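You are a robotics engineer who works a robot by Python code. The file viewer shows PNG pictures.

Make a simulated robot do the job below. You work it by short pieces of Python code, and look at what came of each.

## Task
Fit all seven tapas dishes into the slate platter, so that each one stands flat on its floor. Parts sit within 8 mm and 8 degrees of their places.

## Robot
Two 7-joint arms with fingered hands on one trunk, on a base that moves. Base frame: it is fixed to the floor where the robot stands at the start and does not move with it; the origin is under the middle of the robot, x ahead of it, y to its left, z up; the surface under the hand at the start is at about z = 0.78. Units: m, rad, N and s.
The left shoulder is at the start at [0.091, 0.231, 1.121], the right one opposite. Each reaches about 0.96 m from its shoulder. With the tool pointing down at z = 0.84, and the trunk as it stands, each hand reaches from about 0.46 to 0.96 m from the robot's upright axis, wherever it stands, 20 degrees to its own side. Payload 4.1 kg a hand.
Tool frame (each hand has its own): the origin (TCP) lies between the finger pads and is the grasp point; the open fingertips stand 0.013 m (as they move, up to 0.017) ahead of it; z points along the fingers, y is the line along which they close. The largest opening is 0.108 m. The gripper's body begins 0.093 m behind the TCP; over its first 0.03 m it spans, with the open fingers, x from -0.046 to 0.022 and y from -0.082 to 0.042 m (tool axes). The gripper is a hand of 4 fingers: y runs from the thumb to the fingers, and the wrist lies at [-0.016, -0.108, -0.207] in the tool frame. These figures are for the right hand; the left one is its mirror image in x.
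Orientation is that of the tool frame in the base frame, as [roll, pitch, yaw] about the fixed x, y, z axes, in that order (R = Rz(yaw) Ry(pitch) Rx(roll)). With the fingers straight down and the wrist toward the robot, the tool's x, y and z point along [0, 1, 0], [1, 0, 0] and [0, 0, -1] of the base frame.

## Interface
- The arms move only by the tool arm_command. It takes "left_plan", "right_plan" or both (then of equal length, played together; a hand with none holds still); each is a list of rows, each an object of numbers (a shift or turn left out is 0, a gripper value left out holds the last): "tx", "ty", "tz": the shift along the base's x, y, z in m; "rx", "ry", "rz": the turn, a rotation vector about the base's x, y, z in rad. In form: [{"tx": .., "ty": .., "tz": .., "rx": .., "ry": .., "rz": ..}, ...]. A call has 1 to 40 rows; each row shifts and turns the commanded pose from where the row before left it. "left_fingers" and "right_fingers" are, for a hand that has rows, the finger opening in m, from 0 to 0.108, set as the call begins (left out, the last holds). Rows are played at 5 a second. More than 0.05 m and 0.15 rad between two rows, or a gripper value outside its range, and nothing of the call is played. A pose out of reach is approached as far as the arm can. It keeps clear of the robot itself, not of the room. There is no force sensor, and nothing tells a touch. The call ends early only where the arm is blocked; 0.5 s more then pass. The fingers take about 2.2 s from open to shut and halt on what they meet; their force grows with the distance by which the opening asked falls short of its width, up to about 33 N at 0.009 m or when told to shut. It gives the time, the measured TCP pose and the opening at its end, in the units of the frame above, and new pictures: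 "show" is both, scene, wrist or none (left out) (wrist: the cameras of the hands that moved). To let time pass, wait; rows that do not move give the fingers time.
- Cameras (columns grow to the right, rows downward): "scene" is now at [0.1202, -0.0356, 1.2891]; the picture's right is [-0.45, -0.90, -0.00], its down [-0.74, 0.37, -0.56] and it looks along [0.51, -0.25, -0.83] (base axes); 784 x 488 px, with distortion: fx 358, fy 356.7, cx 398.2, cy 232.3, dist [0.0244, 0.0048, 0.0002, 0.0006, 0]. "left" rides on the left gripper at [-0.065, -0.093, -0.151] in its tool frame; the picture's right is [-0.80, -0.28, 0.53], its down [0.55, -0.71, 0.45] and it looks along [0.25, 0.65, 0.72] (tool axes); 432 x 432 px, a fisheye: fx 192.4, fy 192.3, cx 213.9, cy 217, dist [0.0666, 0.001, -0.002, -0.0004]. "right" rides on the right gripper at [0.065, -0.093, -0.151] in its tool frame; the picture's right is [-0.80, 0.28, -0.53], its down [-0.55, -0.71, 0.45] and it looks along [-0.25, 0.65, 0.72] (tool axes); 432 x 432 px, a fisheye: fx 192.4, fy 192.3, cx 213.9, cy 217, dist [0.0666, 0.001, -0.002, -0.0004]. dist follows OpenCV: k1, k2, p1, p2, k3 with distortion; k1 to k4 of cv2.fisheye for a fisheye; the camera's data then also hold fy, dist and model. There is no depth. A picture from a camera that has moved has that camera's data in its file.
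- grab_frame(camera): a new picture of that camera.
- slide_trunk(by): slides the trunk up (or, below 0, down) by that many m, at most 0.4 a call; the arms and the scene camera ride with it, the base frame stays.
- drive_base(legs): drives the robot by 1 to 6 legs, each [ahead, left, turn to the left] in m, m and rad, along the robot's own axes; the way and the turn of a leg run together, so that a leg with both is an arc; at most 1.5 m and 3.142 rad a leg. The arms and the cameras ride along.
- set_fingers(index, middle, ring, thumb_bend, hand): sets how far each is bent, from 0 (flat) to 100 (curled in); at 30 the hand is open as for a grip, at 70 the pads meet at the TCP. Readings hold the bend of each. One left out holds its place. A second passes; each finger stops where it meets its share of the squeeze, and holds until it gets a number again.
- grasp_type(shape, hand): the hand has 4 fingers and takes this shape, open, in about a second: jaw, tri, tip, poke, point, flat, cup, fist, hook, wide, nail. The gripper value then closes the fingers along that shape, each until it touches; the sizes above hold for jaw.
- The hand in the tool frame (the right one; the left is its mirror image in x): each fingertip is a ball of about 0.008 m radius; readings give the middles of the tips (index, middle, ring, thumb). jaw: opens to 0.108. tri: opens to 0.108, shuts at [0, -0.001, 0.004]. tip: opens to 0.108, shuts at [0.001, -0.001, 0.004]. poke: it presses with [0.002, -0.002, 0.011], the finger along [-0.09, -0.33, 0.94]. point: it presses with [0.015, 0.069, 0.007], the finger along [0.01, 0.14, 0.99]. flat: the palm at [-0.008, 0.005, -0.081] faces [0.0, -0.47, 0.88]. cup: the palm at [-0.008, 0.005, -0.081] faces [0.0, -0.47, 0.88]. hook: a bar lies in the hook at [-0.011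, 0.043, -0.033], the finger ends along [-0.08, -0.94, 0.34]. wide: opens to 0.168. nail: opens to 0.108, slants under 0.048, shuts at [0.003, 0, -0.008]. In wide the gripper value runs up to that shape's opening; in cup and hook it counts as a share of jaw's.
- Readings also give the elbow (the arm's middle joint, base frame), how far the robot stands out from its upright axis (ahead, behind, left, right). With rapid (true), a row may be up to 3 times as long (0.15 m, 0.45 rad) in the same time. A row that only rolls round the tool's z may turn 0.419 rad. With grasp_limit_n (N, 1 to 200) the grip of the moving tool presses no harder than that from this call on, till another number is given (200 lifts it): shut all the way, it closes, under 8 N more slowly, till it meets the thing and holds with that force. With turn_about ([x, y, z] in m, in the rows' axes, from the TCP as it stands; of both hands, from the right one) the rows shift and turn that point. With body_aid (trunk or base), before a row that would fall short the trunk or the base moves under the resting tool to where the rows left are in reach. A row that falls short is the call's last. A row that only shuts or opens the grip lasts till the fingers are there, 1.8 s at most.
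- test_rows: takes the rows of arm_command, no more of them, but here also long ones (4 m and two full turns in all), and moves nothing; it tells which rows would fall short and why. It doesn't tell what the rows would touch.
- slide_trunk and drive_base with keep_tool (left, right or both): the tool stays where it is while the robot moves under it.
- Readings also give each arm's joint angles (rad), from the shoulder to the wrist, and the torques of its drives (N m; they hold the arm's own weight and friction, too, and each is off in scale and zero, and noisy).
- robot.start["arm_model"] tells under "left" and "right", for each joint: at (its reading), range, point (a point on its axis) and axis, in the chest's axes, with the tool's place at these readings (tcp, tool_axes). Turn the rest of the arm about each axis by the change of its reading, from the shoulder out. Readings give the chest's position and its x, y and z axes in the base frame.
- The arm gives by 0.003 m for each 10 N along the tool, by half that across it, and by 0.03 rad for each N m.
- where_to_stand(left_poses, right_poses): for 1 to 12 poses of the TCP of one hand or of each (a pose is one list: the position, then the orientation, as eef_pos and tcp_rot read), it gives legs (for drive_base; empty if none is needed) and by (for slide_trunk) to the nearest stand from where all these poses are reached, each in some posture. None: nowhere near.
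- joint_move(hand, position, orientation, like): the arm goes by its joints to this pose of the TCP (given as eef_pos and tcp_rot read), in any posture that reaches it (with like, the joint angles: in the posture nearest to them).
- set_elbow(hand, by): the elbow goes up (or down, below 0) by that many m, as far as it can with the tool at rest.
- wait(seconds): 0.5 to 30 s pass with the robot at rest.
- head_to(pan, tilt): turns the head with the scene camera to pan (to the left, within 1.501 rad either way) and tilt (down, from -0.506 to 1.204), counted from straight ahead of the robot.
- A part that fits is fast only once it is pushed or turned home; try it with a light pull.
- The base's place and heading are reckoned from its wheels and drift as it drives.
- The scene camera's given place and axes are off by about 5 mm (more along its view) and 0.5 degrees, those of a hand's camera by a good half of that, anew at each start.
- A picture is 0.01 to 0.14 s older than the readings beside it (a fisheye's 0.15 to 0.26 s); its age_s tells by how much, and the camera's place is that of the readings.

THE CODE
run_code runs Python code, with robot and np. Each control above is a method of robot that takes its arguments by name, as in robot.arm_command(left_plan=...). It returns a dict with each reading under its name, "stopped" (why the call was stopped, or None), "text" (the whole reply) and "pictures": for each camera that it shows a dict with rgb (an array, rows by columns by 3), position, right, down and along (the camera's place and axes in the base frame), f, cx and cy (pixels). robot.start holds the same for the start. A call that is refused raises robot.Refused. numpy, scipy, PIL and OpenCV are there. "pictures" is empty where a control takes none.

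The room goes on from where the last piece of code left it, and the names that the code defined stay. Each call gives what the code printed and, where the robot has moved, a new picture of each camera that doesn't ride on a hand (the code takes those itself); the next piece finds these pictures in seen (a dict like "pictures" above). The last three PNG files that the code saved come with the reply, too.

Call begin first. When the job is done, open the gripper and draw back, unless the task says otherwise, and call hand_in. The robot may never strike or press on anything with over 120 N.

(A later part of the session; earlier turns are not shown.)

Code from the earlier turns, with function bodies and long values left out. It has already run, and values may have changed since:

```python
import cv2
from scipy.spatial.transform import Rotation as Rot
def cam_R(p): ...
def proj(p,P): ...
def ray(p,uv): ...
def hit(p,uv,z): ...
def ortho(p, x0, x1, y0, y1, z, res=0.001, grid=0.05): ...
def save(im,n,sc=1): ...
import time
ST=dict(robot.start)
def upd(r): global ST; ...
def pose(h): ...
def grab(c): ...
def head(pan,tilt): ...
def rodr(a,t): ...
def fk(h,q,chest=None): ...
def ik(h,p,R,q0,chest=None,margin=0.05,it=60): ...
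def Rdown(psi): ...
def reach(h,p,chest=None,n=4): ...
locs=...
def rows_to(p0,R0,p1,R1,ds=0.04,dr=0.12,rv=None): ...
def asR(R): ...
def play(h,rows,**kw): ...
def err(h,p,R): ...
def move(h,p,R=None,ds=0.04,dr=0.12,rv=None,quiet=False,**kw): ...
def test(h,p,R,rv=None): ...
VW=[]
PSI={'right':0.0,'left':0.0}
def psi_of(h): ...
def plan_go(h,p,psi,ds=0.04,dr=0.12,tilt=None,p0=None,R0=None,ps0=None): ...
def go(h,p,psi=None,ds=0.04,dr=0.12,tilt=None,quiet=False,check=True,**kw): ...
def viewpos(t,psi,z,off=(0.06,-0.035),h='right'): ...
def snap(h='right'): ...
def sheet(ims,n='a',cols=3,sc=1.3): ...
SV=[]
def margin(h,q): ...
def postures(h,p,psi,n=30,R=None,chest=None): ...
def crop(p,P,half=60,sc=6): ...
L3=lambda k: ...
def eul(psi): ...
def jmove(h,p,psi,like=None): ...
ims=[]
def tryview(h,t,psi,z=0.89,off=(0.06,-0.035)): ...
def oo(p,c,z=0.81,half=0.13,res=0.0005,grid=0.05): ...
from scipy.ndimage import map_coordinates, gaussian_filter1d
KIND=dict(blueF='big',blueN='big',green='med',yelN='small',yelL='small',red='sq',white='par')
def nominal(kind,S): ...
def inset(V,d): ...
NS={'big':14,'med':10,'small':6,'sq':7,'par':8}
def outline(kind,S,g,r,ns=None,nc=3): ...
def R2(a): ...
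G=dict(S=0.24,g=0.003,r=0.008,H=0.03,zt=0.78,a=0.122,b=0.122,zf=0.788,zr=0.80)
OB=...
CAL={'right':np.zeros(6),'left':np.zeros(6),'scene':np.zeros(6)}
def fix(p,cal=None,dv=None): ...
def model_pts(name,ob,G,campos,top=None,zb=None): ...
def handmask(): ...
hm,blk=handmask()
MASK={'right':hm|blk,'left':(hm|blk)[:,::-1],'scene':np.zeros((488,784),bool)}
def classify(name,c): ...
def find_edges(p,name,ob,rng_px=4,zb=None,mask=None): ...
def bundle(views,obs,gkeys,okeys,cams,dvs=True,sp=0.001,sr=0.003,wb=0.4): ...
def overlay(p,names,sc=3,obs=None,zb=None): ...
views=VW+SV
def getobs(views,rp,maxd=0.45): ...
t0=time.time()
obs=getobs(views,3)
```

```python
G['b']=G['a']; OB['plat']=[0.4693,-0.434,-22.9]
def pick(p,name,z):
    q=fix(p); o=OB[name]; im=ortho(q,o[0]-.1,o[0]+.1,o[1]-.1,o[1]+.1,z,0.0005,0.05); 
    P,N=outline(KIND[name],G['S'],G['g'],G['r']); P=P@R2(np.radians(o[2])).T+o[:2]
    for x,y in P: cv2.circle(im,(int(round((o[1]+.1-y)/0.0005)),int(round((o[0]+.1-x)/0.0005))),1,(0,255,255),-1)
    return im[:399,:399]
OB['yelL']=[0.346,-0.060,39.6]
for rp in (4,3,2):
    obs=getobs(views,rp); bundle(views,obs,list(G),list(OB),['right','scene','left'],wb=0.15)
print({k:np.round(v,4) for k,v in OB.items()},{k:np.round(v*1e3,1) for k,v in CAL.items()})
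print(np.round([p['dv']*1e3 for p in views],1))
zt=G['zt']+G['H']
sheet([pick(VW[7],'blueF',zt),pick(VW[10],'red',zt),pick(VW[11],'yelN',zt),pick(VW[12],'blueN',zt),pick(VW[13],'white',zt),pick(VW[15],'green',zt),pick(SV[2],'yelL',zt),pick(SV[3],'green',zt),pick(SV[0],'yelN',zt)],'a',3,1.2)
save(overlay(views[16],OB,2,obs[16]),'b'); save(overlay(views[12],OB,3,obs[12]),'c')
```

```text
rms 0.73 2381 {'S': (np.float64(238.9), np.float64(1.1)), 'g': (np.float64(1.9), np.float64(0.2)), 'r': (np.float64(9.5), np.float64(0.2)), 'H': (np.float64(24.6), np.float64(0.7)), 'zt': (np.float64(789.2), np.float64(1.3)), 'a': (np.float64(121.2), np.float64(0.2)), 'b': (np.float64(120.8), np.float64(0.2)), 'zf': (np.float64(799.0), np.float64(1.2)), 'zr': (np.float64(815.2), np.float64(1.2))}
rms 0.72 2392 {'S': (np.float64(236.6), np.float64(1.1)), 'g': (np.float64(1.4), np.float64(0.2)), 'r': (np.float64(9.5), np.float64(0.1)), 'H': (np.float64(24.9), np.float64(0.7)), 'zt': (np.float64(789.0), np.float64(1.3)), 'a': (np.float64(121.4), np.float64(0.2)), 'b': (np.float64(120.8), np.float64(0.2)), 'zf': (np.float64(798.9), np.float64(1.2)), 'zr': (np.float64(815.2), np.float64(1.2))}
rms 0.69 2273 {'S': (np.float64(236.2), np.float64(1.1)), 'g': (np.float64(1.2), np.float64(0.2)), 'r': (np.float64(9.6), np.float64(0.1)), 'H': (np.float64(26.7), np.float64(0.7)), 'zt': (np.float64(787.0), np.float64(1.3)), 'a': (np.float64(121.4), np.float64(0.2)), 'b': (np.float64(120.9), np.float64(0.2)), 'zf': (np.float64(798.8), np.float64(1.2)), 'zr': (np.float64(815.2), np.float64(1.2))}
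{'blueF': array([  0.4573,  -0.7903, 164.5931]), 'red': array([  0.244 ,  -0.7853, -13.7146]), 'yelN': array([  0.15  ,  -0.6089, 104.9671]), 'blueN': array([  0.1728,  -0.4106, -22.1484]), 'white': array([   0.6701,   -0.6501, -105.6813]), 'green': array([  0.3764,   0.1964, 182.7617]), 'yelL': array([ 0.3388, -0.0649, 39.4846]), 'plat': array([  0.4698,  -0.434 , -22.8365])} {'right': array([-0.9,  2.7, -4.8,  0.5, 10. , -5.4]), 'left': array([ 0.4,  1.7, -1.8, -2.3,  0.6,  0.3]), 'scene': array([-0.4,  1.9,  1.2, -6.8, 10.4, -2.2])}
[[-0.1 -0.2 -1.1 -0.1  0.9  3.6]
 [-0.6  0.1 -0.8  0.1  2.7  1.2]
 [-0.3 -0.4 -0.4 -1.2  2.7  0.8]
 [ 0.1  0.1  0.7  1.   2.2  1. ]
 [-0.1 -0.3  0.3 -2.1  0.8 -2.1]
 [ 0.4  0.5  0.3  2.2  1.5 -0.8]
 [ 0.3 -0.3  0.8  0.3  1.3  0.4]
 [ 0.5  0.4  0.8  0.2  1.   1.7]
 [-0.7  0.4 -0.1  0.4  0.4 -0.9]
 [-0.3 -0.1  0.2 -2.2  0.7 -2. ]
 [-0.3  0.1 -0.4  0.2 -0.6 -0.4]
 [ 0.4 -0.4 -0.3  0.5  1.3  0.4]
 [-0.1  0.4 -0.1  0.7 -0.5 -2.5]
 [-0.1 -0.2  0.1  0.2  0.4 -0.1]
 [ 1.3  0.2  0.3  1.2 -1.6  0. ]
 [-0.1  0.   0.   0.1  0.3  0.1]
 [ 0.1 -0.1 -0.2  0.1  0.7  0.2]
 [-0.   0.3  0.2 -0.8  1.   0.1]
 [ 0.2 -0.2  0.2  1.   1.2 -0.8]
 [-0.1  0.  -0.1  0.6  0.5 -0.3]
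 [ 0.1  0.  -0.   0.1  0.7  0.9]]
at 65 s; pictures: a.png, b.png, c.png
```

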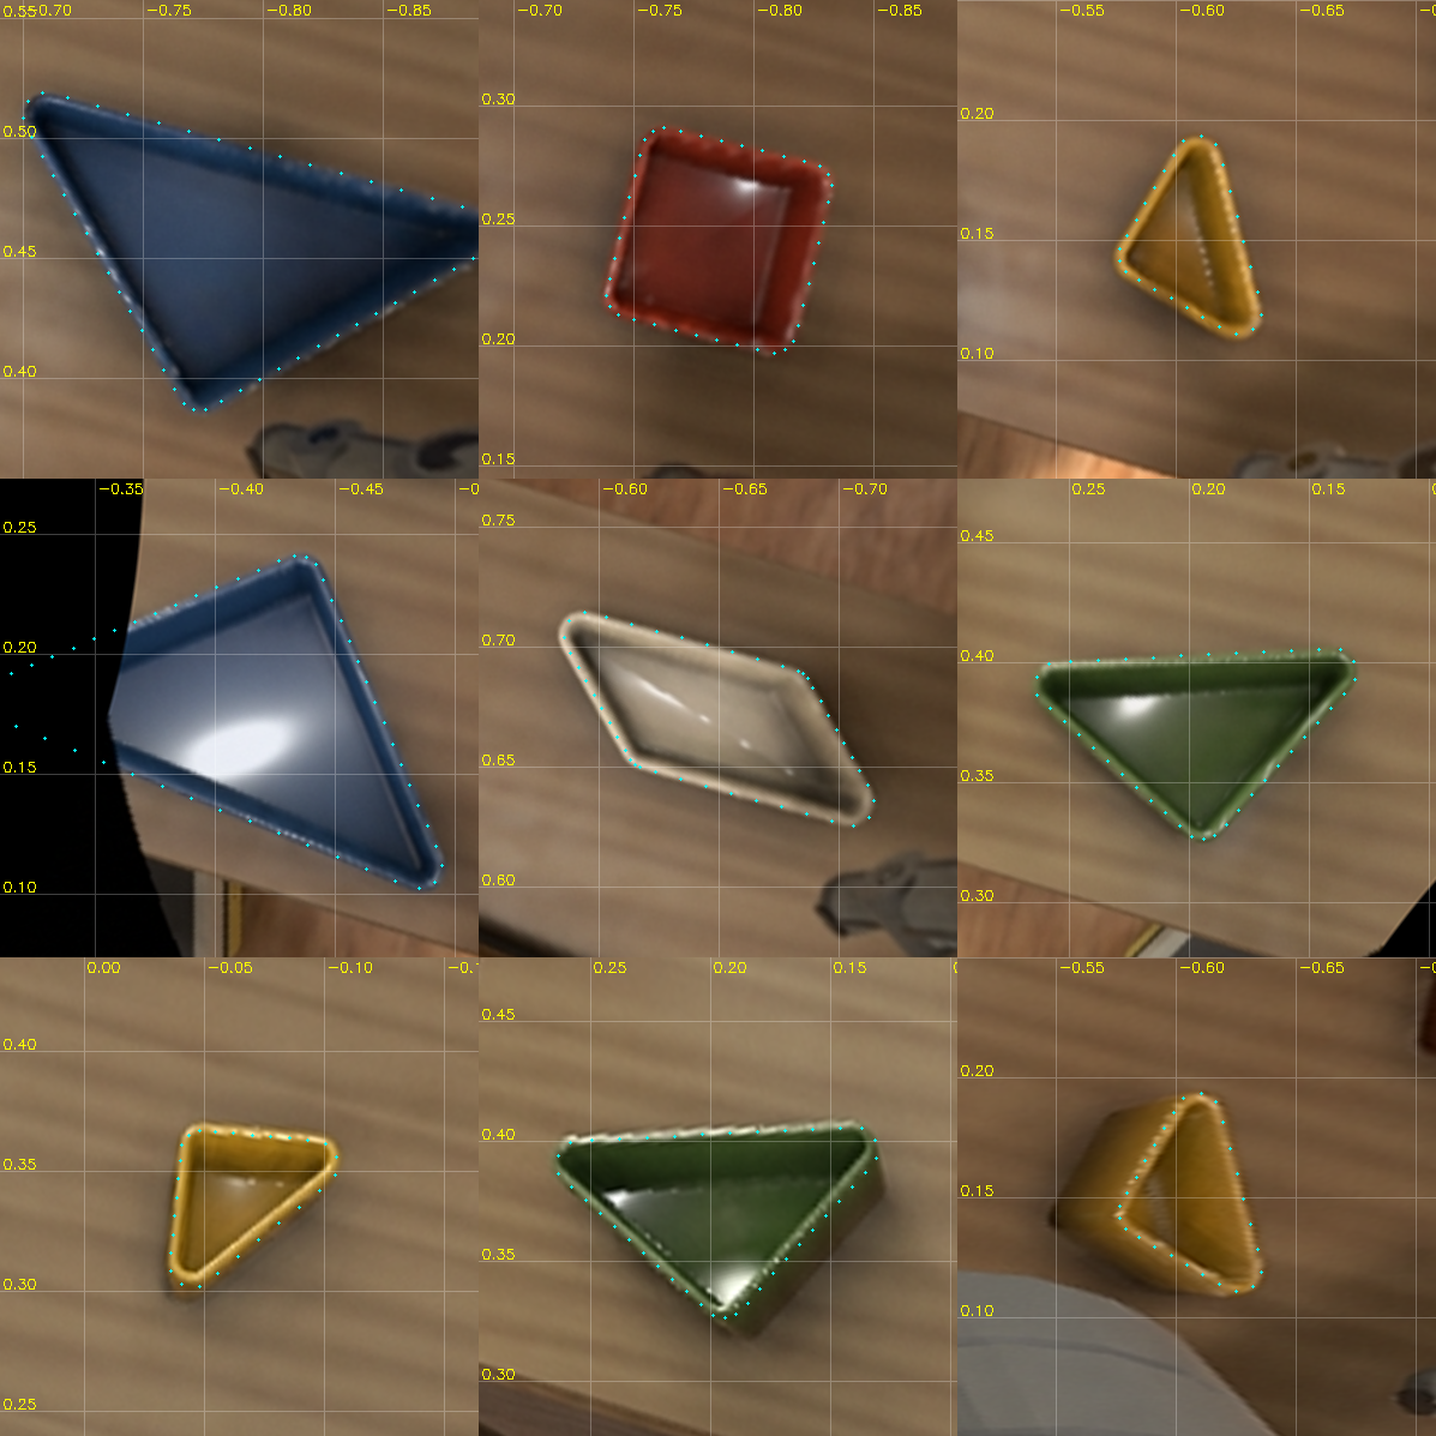

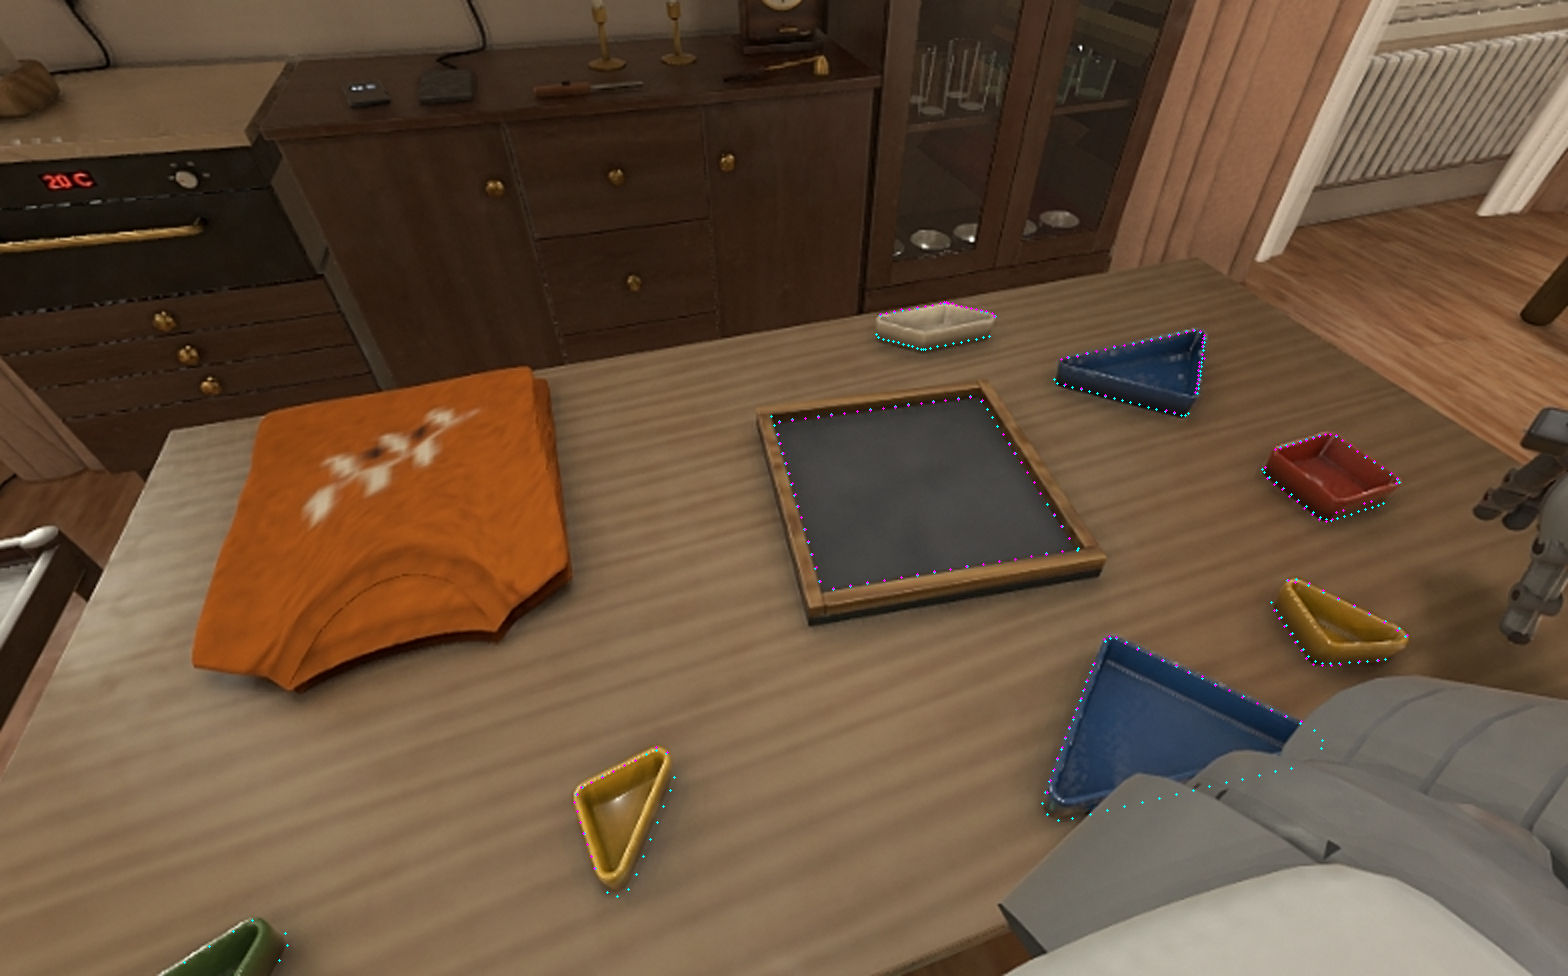

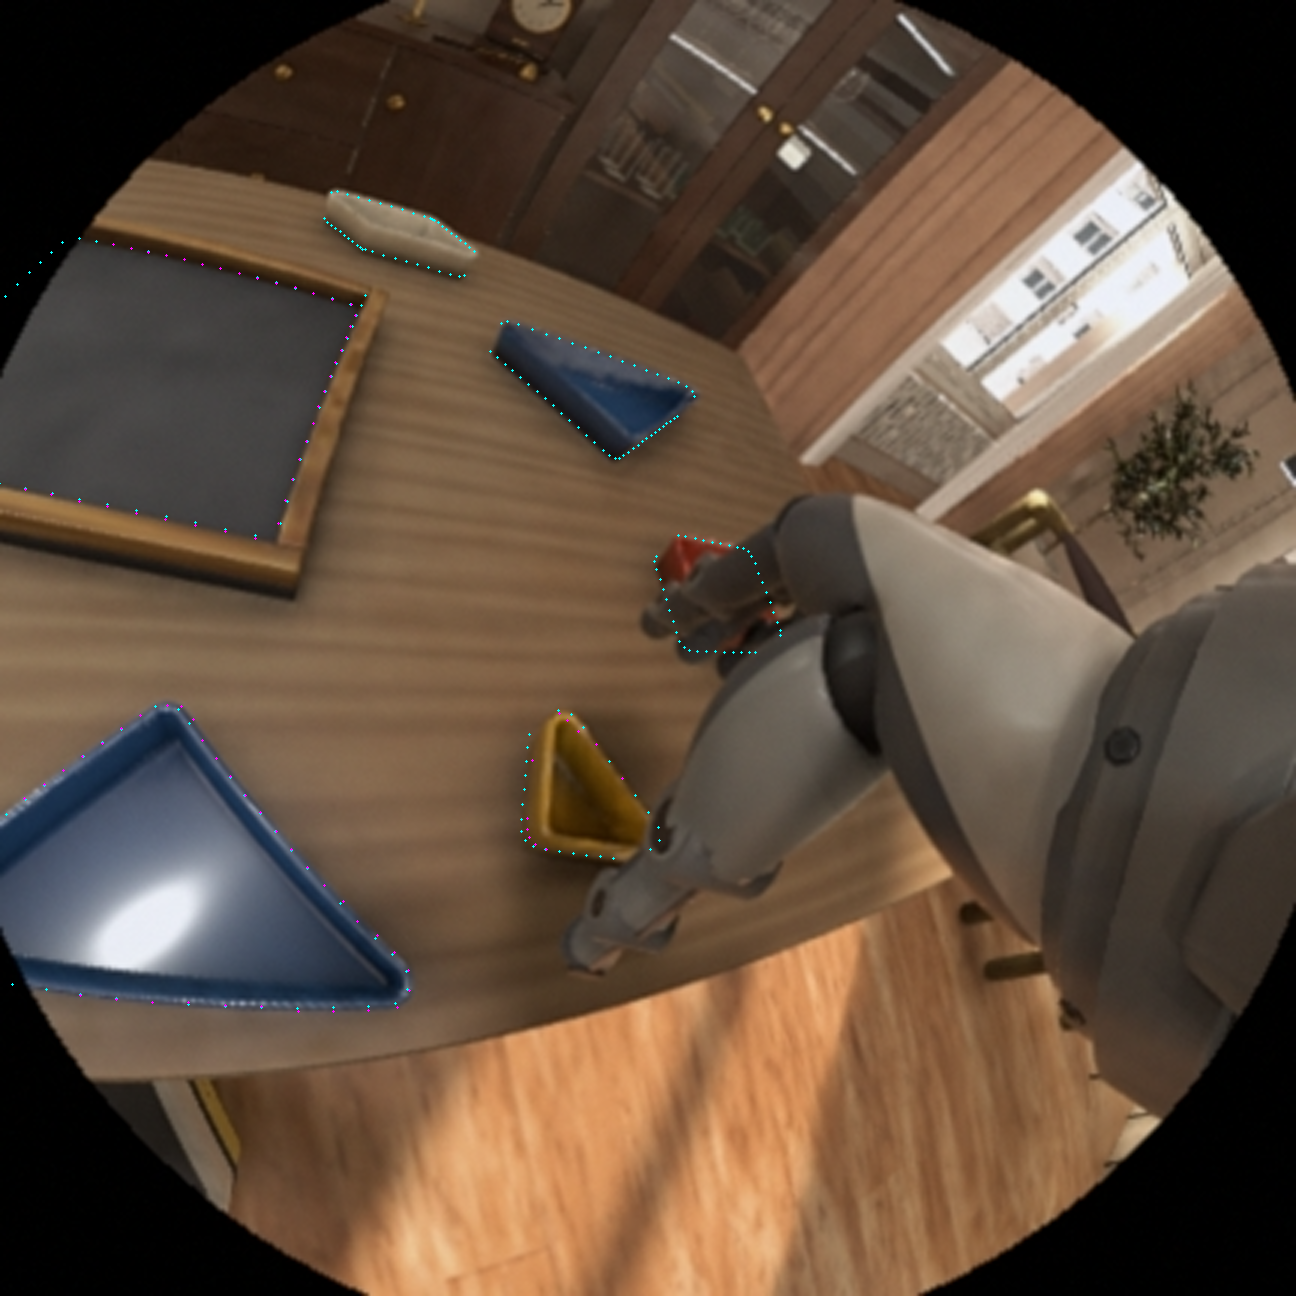

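```python
go('left',[0.55,0.35,1.05],0)
go('right',[0.55,-0.5,1.05],-100)
go('right',[0.42,-0.28,1.14],-130)
upd(robot.head_to(pan=-0.68,tilt=0.25))
def fingers(h,o,n=1,**kw):
    r=upd(robot.arm_command(**{h+'_plan':[{}]*n,h+'_fingers':float(o)},**kw)); return r
def sideview(h='right',half=0.075):
    p=grab('scene'); q=fix(p); P,R=pose(h); R=R.as_matrix(); res=0.0004
    ys=np.arange(-half*1.2,half*1.2,res); zs=np.arange(-0.11,0.025,res)
    Z,Y=np.meshgrid(zs,ys,indexing='ij')
    W=P+Y[...,None]*R[:,1]+Z[...,None]*R[:,2]
    uv=proj(q,W).astype(np.float32); im=cv2.remap(p['rgb'],uv[...,0],uv[...,1],cv2.INTER_CUBIC)
    im=(255*(im/255.)**0.7).astype(np.uint8)
    for v in np.arange(-0.1,0.021,0.02): r=int((v+0.11)/res); im[r,::6]=(255,255,0)
    for v in np.arange(-0.08,0.081,0.02): c=int((v+half*1.2)/res); im[::6,c]=(255,255,0)
    return im
ims=[];ims2=[]
for shp in ('jaw','tri','tip'):
    upd(robot.grasp_type(shape=shp,hand='right'))
    for o in (0.06,0.02,0.005):
        fingers('right',o); upd(robot.wait(seconds=0.5)); print(shp,o,ST['right_opening'],ST['right_bend'],ST['right_fingertips']); ims.append(sideview()); ims2.append(grab('right')['rgb'])
sheet(ims,'a',3,1.2); sheet(ims2[1::3]+ims2[2::3],'b',3,1.2)
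```

```text
left at [0.5509, 0.349, 1.0515] psi -0.1 err mm [-0.9  1.  -1.5] deg [ 0.3 -0.2  0.1] q [ 1.53  1.69 -1.2   1.95 -1.59  1.18 -2.46]
right at [0.5487, -0.499, 1.0486] psi -100.0 err mm [ 1.3 -1.   1.4] deg [0.3 0.  0. ] q [ 1.73  1.49 -1.48  1.58 -1.81  2.02 -1.12]
right at [0.4214, -0.2813, 1.1397] psi -129.8 err mm [-1.4  1.3  0.3] deg [-0.  -0.1 -0.2] q [ 2.47  1.19 -2.18  1.82 -0.91  2.01 -0.15]
jaw 0.06 0.0608 [47.0, 48.0, 48.0, 48.0] [[0.0079, 0.0375, 0.005], [-0.0099, 0.0384, 0.0041], [-0.0272, 0.0385, -0.0002], [-0.0043, -0.0386, 0.0022]]
jaw 0.02 0.019 [63.0, 62.0, 62.0, 63.0] [[0.0091, 0.0161, 0.0038], [-0.0098, 0.0178, 0.0045], [-0.0265, 0.0185, -0.0001], [-0.0011, -0.0192, 0.0041]]
jaw 0.005 0.0047 [68.0, 68.0, 68.0, 68.0] [[0.0095, 0.0102, 0.0056], [-0.0097, 0.0098, 0.004], [-0.0269, 0.0101, 0.0007], [0.0014, -0.0101, 0.003]]
tri 0.06 0.059 [48.0, 48.0, 95.0, 49.0] [[0.0099, 0.0368, 0.0049], [-0.0092, 0.0385, 0.004], [-0.0272, -0.0078, -0.0605], [-0.0039, -0.0376, 0.0031]]
tri 0.02 0.0186 [62.0, 62.0, 95.0, 63.0] [[0.0096, 0.0179, 0.0044], [-0.0092, 0.0179, 0.0039], [-0.0275, -0.0084, -0.06], [-0.0018, -0.0174, 0.0032]]
tri 0.005 0.0063 [70.0, 71.0, 97.0, 68.0] [[0.0095, 0.0079, 0.0046], [-0.0091, 0.0067, 0.0022], [-0.027, -0.0063, -0.0642], [0.0014, -0.0047, 0.0008]]
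tip 0.06 0.062 [47.0, 93.0, 95.0, 45.0] [[0.0003, 0.0382, 0.0045], [-0.0094, -0.0042, -0.0511], [-0.0265, -0.0076, -0.0603], [-0.0034, -0.038, 0.0026]]
tip 0.02 0.0199 [63.0, 93.0, 95.0, 63.0] [[0.0004, 0.0165, 0.004], [-0.0094, -0.0042, -0.0511], [-0.0265, -0.0076, -0.0603], [-0.0013, -0.0189, 0.0031]]
tip 0.005 0.005 [70.0, 94.0, 96.0, 68.0] [[0.0007, 0.008, 0.0034], [-0.0086, -0.0052, -0.0522], [-0.0271, -0.007, -0.061], [0.0012, -0.008, 0.0008]]
at 93 s; pictures: scene, a.png, b.png
```

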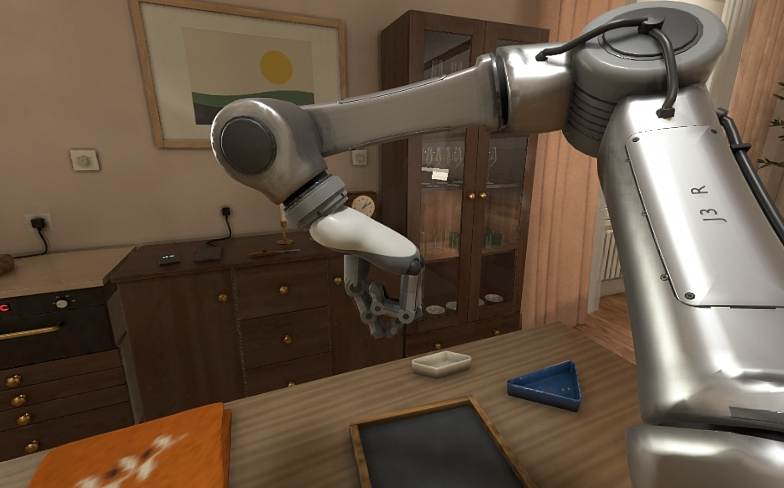

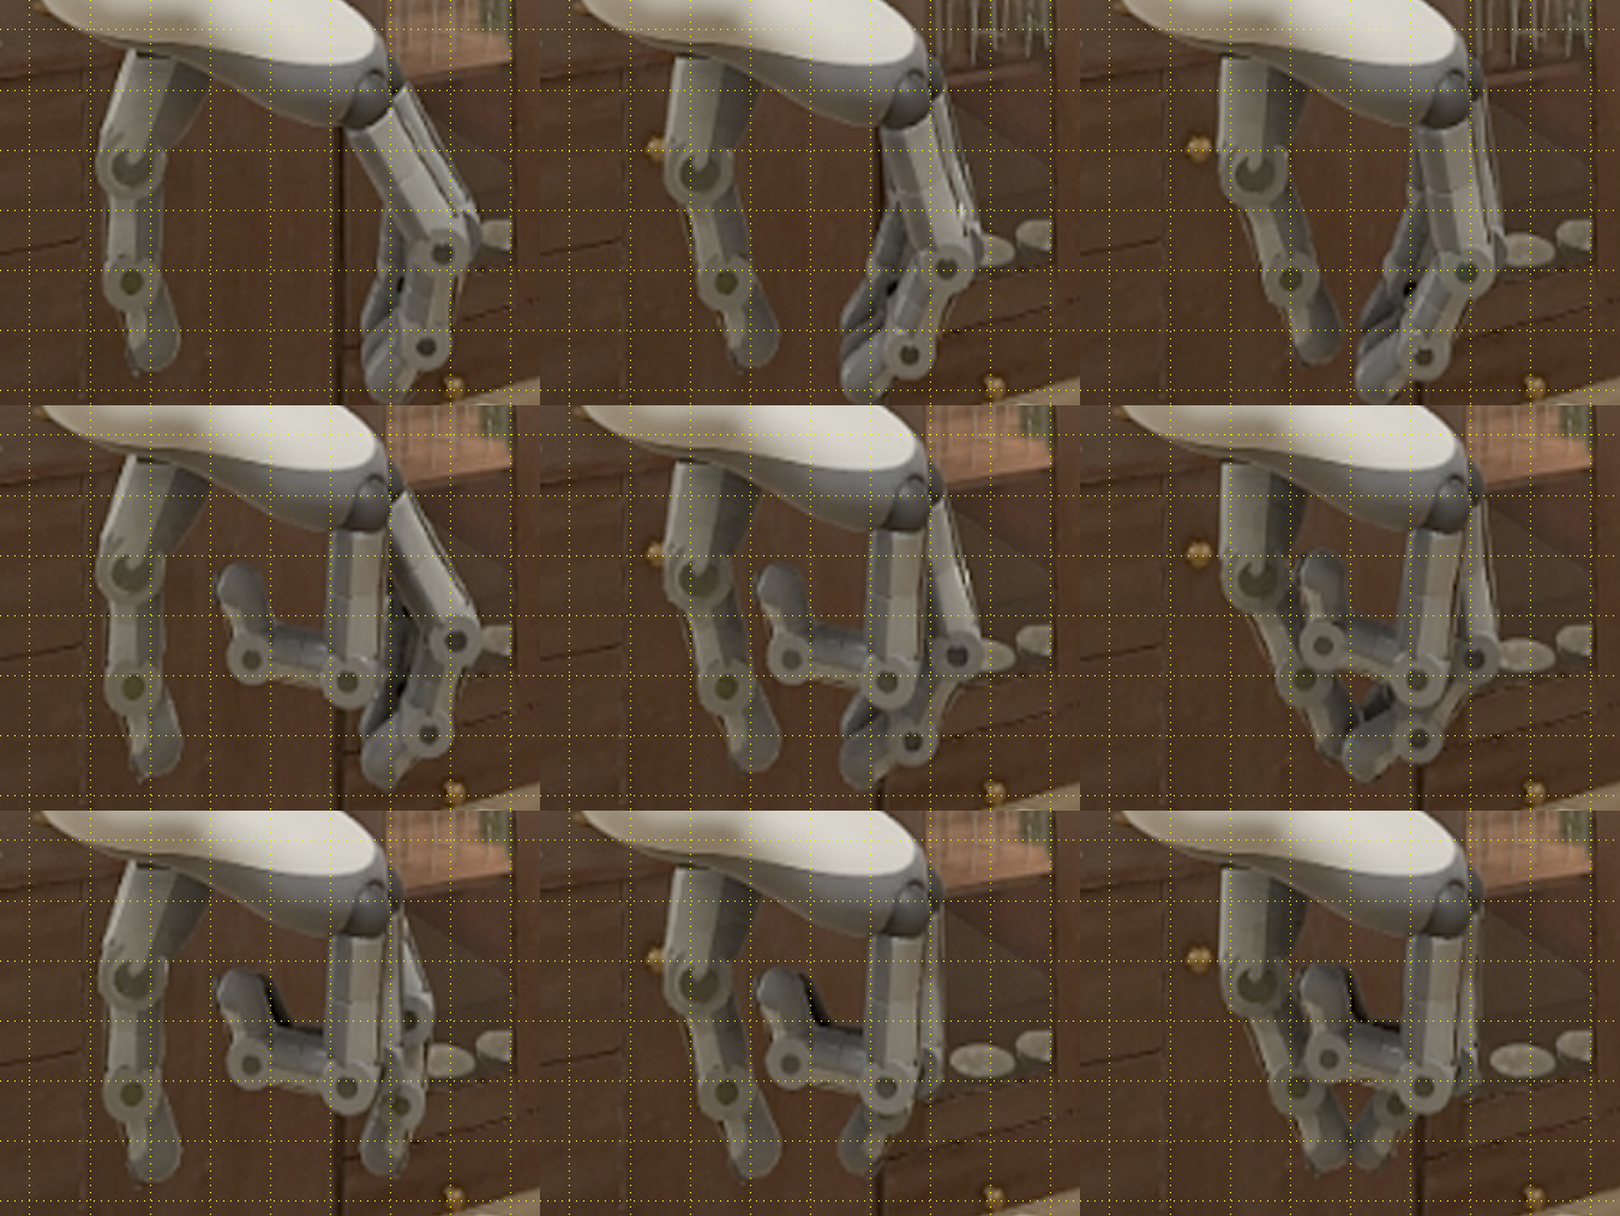

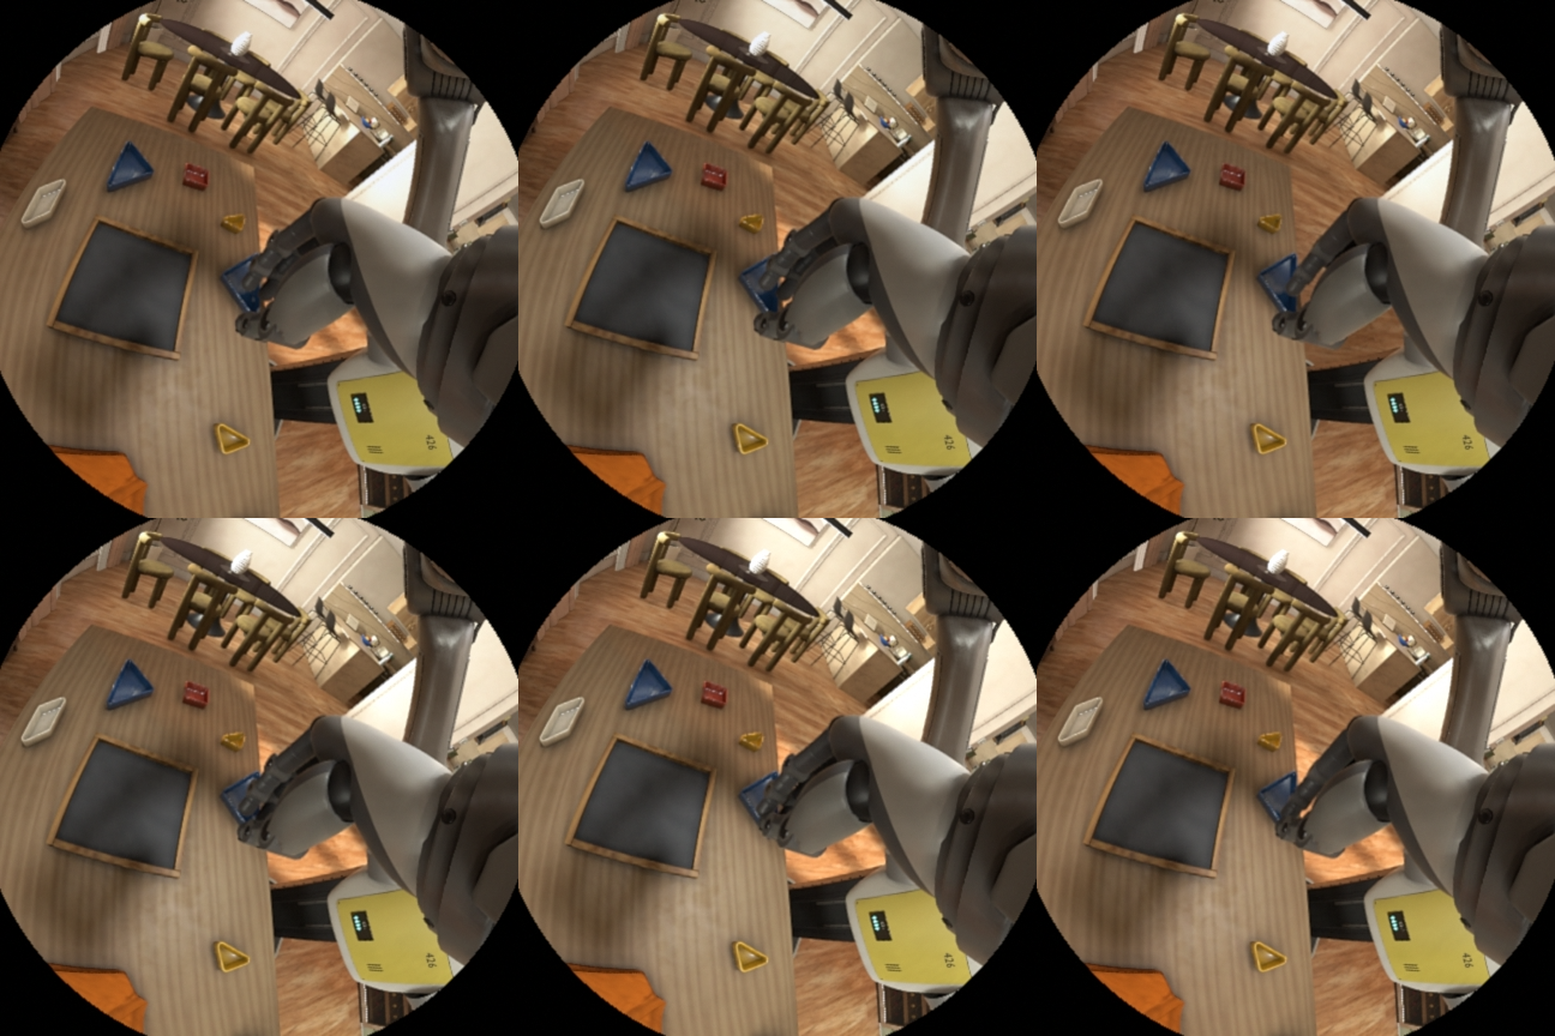

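```python
upd(robot.grasp_type(shape='jaw',hand='right')); fingers('right',0.02)
upd(robot.head_to(pan=-0.7,tilt=0.7))
go('right',[0.48,-0.45,1.0],-90)
jmove('right',[0.42,-0.55,0.95],-80,like=[0.2,1.7,0.0,1.9,-1.7,1.3,-1.5])
go('right',[0.35,-0.65,0.86],-80)
def step(h,d,rv=(0,0,0),n=1,**kw):
    row=dict(tx=d[0]/n,ty=d[1]/n,tz=d[2]/n,rx=rv[0]/n,ry=rv[1]/n,rz=rv[2]/n)
    return play(h,[{k:float(v) for k,v in row.items()}]*n,**kw)
def tipsW(h):
    P,R=pose(h); return P+R.apply(np.array(ST[h+'_fingertips']))
def probe(h,nmax,dz=0.001,thr=0.0022):
    z0=tipsW(h)[:,2].copy(); k=np.argmin(z0); zt0=ST[h+'_eef_pos'][2]
    for i in range(1,nmax+1):
        step(h,(0,0,-dz)); tz=tipsW(h)[:,2]
        lag=ST[h+'_eef_pos'][2]-(zt0-i*dz); lag2=tz[k]-(z0[k]-i*dz)
        print(i,'tcp',ST[h+'_eef_pos'][2],'lag %.1f %.1f'%(lag*1e3,lag2*1e3),'tips bottom',np.round(tz-0.008,4),ST[h+'_joint torques'][:4])
        if lag2>thr and i>2: break
go('right',[0.35,-0.65,0.812],-80,ds=0.015)
step('right',(0,0,-0.003))
probe('right',22,thr=0.003)
step('right',(0,0,0.03),n=2)
```

```text
right at [0.4782, -0.449, 1.0025] psi -89.8 err mm [ 1.8 -1.  -2.5] deg [-0.5 -0.1 -0.2] q [ 2.28  1.54 -2.24  1.96 -1.64  1.7  -0.95]
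right jm [0.4206, -0.5506, 0.9486] -80.0 [ 0.08  2.04 -0.14  2.02 -1.8   1.48 -1.26] [0.0977, -0.5813, 1.2682]
right at [0.3508, -0.6485, 0.8629] psi -79.9 err mm [-0.8 -1.5 -2.9] deg [ 0.  -0.4 -0.1] q [ 0.12  2.22 -0.73  1.99 -1.9   0.92 -1.22]
right at [0.3483, -0.6501, 0.8114] psi -80.3 err mm [1.7 0.1 0.6] deg [-0.2  0.3  0.3] q [ 0.08  2.09 -0.71  1.98 -2.05  0.96 -1.12]
1 tcp 0.8067 lag 0.8 0.8 tips bottom [0.7945 0.7942 0.7988 0.7949] [4.37, 19.05, 6.9, -2.36]
2 tcp 0.8056 lag 0.7 0.7 tips bottom [0.7934 0.7931 0.7977 0.7938] [4.24, 19.08, 6.77, -2.56]
3 tcp 0.805 lag 1.1 1.1 tips bottom [0.7928 0.7925 0.7971 0.7932] [3.75, 19.25, 6.88, -3.03]
4 tcp 0.8033 lag 0.4 0.4 tips bottom [0.7911 0.7908 0.7954 0.7915] [4.92, 19.39, 6.98, -2.47]
5 tcp 0.8017 lag -0.2 -0.2 tips bottom [0.7895 0.7892 0.7938 0.7899] [3.98, 19.08, 7.08, -2.32]
6 tcp 0.8017 lag 0.8 0.8 tips bottom [0.7895 0.7892 0.7938 0.7899] [4.22, 18.92, 7.2, -2.79]
7 tcp 0.8005 lag 0.6 0.6 tips bottom [0.7883 0.788  0.7926 0.7887] [4.09, 19.44, 6.97, -2.78]
8 tcp 0.8004 lag 1.5 1.5 tips bottom [0.7882 0.7879 0.7925 0.7886] [4.47, 18.79, 6.75, -2.65]
9 tcp 0.7981 lag 0.2 0.2 tips bottom [0.7859 0.7856 0.7902 0.7863] [4.12, 18.91, 7.7, -2.61]
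10 tcp 0.797 lag 0.1 0.1 tips bottom [0.7848 0.7845 0.7891 0.7852] [4.04, 18.7, 7.21, -2.3]
11 tcp 0.7947 lag -1.2 -1.2 tips bottom [0.7825 0.7822 0.7868 0.7829] [3.99, 19.23, 7.44, -2.37]
12 tcp 0.7957 lag 0.8 0.8 tips bottom [0.7835 0.7832 0.7878 0.7839] [5.04, 19.44, 7.3, -2.12]
13 tcp 0.794 lag 0.1 0.1 tips bottom [0.7818 0.7815 0.7861 0.7822] [4.35, 19.08, 6.67, -2.22]
14 tcp 0.7937 lag 0.8 0.8 tips bottom [0.7815 0.7812 0.7858 0.7819] [3.08, 19.66, 6.82, -2.68]
15 tcp 0.7933 lag 1.4 1.4 tips bottom [0.7811 0.7808 0.7854 0.7825] [4.55, 18.22, 7.15, -1.88]
16 tcp 0.7932 lag 2.3 2.3 tips bottom [0.7814 0.7807 0.7853 0.7828] [3.03, 19.36, 6.3, -2.19]
17 tcp 0.7923 lag 2.4 2.5 tips bottom [0.7806 0.7799 0.7845 0.7819] [3.43, 17.15, 6.14, -1.19]
18 tcp 0.7925 lag 3.6 3.6 tips bottom [0.7805 0.78   0.7846 0.7821] [1.98, 16.89, 5.06, -1.57]
at 117 s; pictures: scene
```

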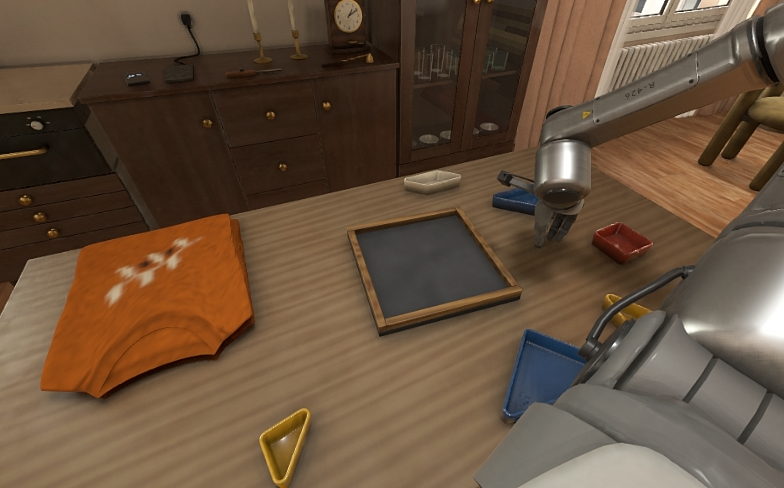

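```python
def plat2w(u,v):
    o=OB['plat']; return np.array(o[:2])+R2(np.radians(o[2]))@np.array([u,v])
go('right',[0.36,-0.62,0.87],-90)
c=plat2w(0,0)
go('right',[c[0],c[1],0.86],-112.8)
go('right',[c[0],c[1],0.816],-112.8,ds=0.015)
probe('right',18,thr=0.003)
step('right',(0,0,0.04),n=2)
c=plat2w(0,-(0.121+0.007-0.018))
go('right',[c[0],c[1],0.85],-112.8)
go('right',[c[0],c[1],0.831],-112.8,ds=0.01)
probe('right',20,thr=0.003)
p=grab('right'); save(p['rgb'],'a',2)
step('right',(0,0,0.04),n=2)
```

```text
right at [0.3618, -0.6214, 0.8708] psi -89.6 err mm [-1.8  1.4 -0.8] deg [-0.  -0.1 -0.4] q [ 0.14  2.13 -0.58  2.01 -1.87  1.2  -1.1 ]
right at [0.4703, -0.4311, 0.8616] psi -112.7 err mm [-0.5 -2.9 -1.6] deg [ 0.1 -0.1 -0.1] q [ 1.17  1.4  -1.22  1.9  -1.8   2.   -0.46]
right at [0.4696, -0.4343, 0.8151] psi -113.2 err mm [0.2 0.3 0.9] deg [-0.2 -0.   0.4] q [ 1.19  1.38 -1.37  1.88 -1.82  1.87 -0.42]
1 tcp 0.8139 lag -0.2 -0.2 tips bottom [0.8017 0.8014 0.8062 0.8021] [14.08, 10.56, 9.04, 0.28]
2 tcp 0.8133 lag 0.2 0.2 tips bottom [0.8011 0.8008 0.8056 0.8015] [14.36, 9.18, 9.08, -0.53]
3 tcp 0.8119 lag -0.2 -0.2 tips bottom [0.7997 0.7994 0.8042 0.8001] [13.73, 8.98, 8.58, -0.03]
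4 tcp 0.8118 lag 0.7 0.7 tips bottom [0.7996 0.7993 0.8041 0.8   ] [14.16, 9.59, 8.7, -0.17]
5 tcp 0.8109 lag 0.8 0.8 tips bottom [0.7987 0.7984 0.8032 0.7991] [14.09, 8.64, 8.77, 0.48]
6 tcp 0.8087 lag -0.4 -0.4 tips bottom [0.7965 0.7962 0.801  0.7969] [13.98, 9.43, 8.76, -0.05]
7 tcp 0.8077 lag -0.4 -0.4 tips bottom [0.7955 0.7952 0.8    0.7959] [13.61, 9.39, 8.78, 0.21]
8 tcp 0.8069 lag -0.2 -0.2 tips bottom [0.7947 0.7944 0.7992 0.7963] [14.09, 8.74, 8.39, 0.07]
9 tcp 0.8069 lag 0.8 0.7 tips bottom [0.7947 0.7944 0.7991 0.7963] [11.48, 9.04, 7.25, -0.21]
10 tcp 0.8069 lag 1.8 1.7 tips bottom [0.794  0.7944 0.799  0.7957] [11.35, 9.64, 7.16, -0.89]
11 tcp 0.8068 lag 2.7 2.6 tips bottom [0.7939 0.7943 0.7989 0.7956] [9.87, 7.81, 6.47, 0.86]
12 tcp 0.8067 lag 3.6 3.5 tips bottom [0.7938 0.7942 0.7989 0.7955] [9.54, 7.24, 5.55, -0.46]
right at [0.4261, -0.5365, 0.8506] psi -112.6 err mm [ 1.   1.1 -0.6] deg [ 0.2  0.1 -0.2] q [ 1.2   1.66 -1.42  1.91 -1.85  1.76 -0.66]
right at [0.4274, -0.534, 0.8316] psi -113.1 err mm [-0.3 -1.4 -0.6] deg [ 0.2 -0.2  0.3] q [ 1.17  1.64 -1.43  1.9  -1.86  1.73 -0.63]
1 tcp 0.8291 lag -1.5 -1.5 tips bottom [0.8161 0.8168 0.8215 0.8177] [10.1, 9.94, 8.66, -0.99]
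2 tcp 0.8283 lag -1.3 -1.3 tips bottom [0.8153 0.816  0.8207 0.8169] [10.41, 10.15, 8.78, -1.04]
3 tcp 0.8277 lag -0.9 -0.9 tips bottom [0.8147 0.8154 0.8201 0.8163] [10.54, 9.95, 8.75, -1.79]
4 tcp 0.8277 lag 0.1 0.1 tips bottom [0.8147 0.8154 0.8202 0.8163] [10.64, 10.0, 8.69, -0.71]
5 tcp 0.8252 lag -1.4 -1.4 tips bottom [0.8122 0.8129 0.8177 0.8138] [10.51, 9.87, 8.22, -0.91]
6 tcp 0.8243 lag -1.3 -1.3 tips bottom [0.8113 0.812  0.8168 0.8129] [10.45, 10.31, 8.62, -1.4]
7 tcp 0.8243 lag -0.3 -0.3 tips bottom [0.8113 0.812  0.8168 0.8129] [10.42, 10.21, 8.39, -0.5]
8 tcp 0.8227 lag -0.9 -0.8 tips bottom [0.8098 0.8104 0.8151 0.8113] [11.0, 9.87, 8.43, 0.23]
9 tcp 0.8223 lag -0.3 1.4 tips bottom [0.811  0.81   0.8147 0.8109] [9.26, 8.5, 7.38, -0.75]
10 tcp 0.8222 lag 0.6 2.3 tips bottom [0.8109 0.8099 0.8146 0.8108] [9.56, 8.41, 7.6, -0.7]
11 tcp 0.822 lag 1.4 2.8 tips bottom [0.8103 0.8097 0.8144 0.8106] [8.46, 7.14, 7.4, -0.16]
12 tcp 0.8236 lag 4.0 5.4 tips bottom [0.812  0.8113 0.816  0.8121] [7.31, 6.87, 6.28, -0.1]
at 137 s; pictures: scene, a.png
```

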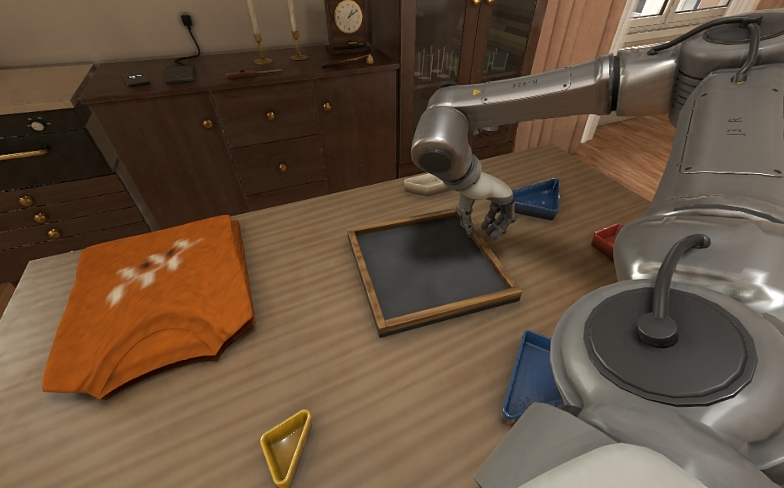

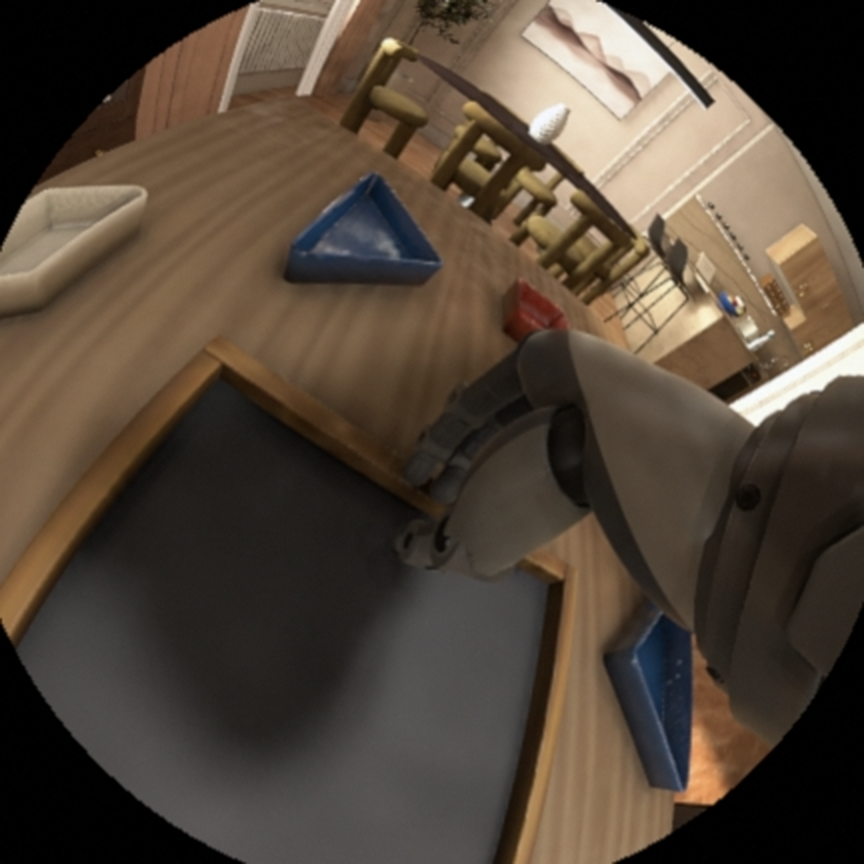

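```python
G.update(zt=0.7815,zf=0.7948,zr=0.8108,H=0.028)
CAL['right'][:3]+=0.004*np.array([-0.53,0.45,0.72]); CAL['left'][:3]+=0.004*np.array([0.53,0.45,0.72]); CAL['scene'][:3]+=0.004*np.array([0,0.65,0.75])
OB['yelL'][0]+=0.002
for rp in (3,2):
    obs=getobs(views,rp); bundle(views,obs,['S','g','r','H','a','b'],list(OB),['right','scene','left'],wb=0.15)
print({k:np.round(v,4) for k,v in OB.items()},{k:np.round(v*1e3,1) for k,v in CAL.items()})
# check against the thumb tip in the last close picture
q=fix(p); P=np.array(p['st']['right_eef_pos']); R=Rot.from_euler('xyz',p['st']['right_tcp_rot'])
im=overlay(p,OB,3)
for t in p['st']['right_fingertips']:
    c=P+R.apply(t); u=proj(q,c); rr=0.008/np.linalg.norm(c-q['position'])*192*3
    cv2.circle(im,tuple(np.round((u+.5)*3-.5).astype(int).tolist()),int(rr),(0,255,0),1)
save(im,'a')
```

```text
rms 0.71 2333 {'S': (np.float64(236.2), np.float64(1.0)), 'g': (np.float64(1.2), np.float64(0.2)), 'r': (np.float64(9.5), np.float64(0.1)), 'H': (np.float64(27.8), np.float64(0.3)), 'a': (np.float64(121.3), np.float64(0.1)), 'b': (np.float64(120.8), np.float64(0.1))}
rms 0.69 2241 {'S': (np.float64(235.6), np.float64(1.0)), 'g': (np.float64(1.1), np.float64(0.2)), 'r': (np.float64(9.5), np.float64(0.1)), 'H': (np.float64(28.1), np.float64(0.3)), 'a': (np.float64(121.4), np.float64(0.1)), 'b': (np.float64(120.9), np.float64(0.1))}
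{'blueF': array([  0.4574,  -0.7903, 164.5982]), 'red': array([  0.244 ,  -0.7855, -13.7666]), 'yelN': array([  0.1499,  -0.6092, 105.069 ]), 'blueN': array([  0.1727,  -0.4108, -22.1579]), 'white': array([   0.6703,   -0.6498, -105.484 ]), 'green': array([  0.3761,   0.1975, 182.8576]), 'yelL': array([ 0.3385, -0.0647, 39.4791]), 'plat': array([  0.4699,  -0.434 , -22.8342])} {'right': array([-3.1,  4.5, -1.9,  0.7, 10. , -5.6]), 'left': array([ 1. ,  3.6, -0.1, -3.3,  0.4,  1. ]), 'scene': array([-0.1,  4.4,  3.4, -7. ,  9.7, -2.3])}
at 137 s; pictures: a.png
```

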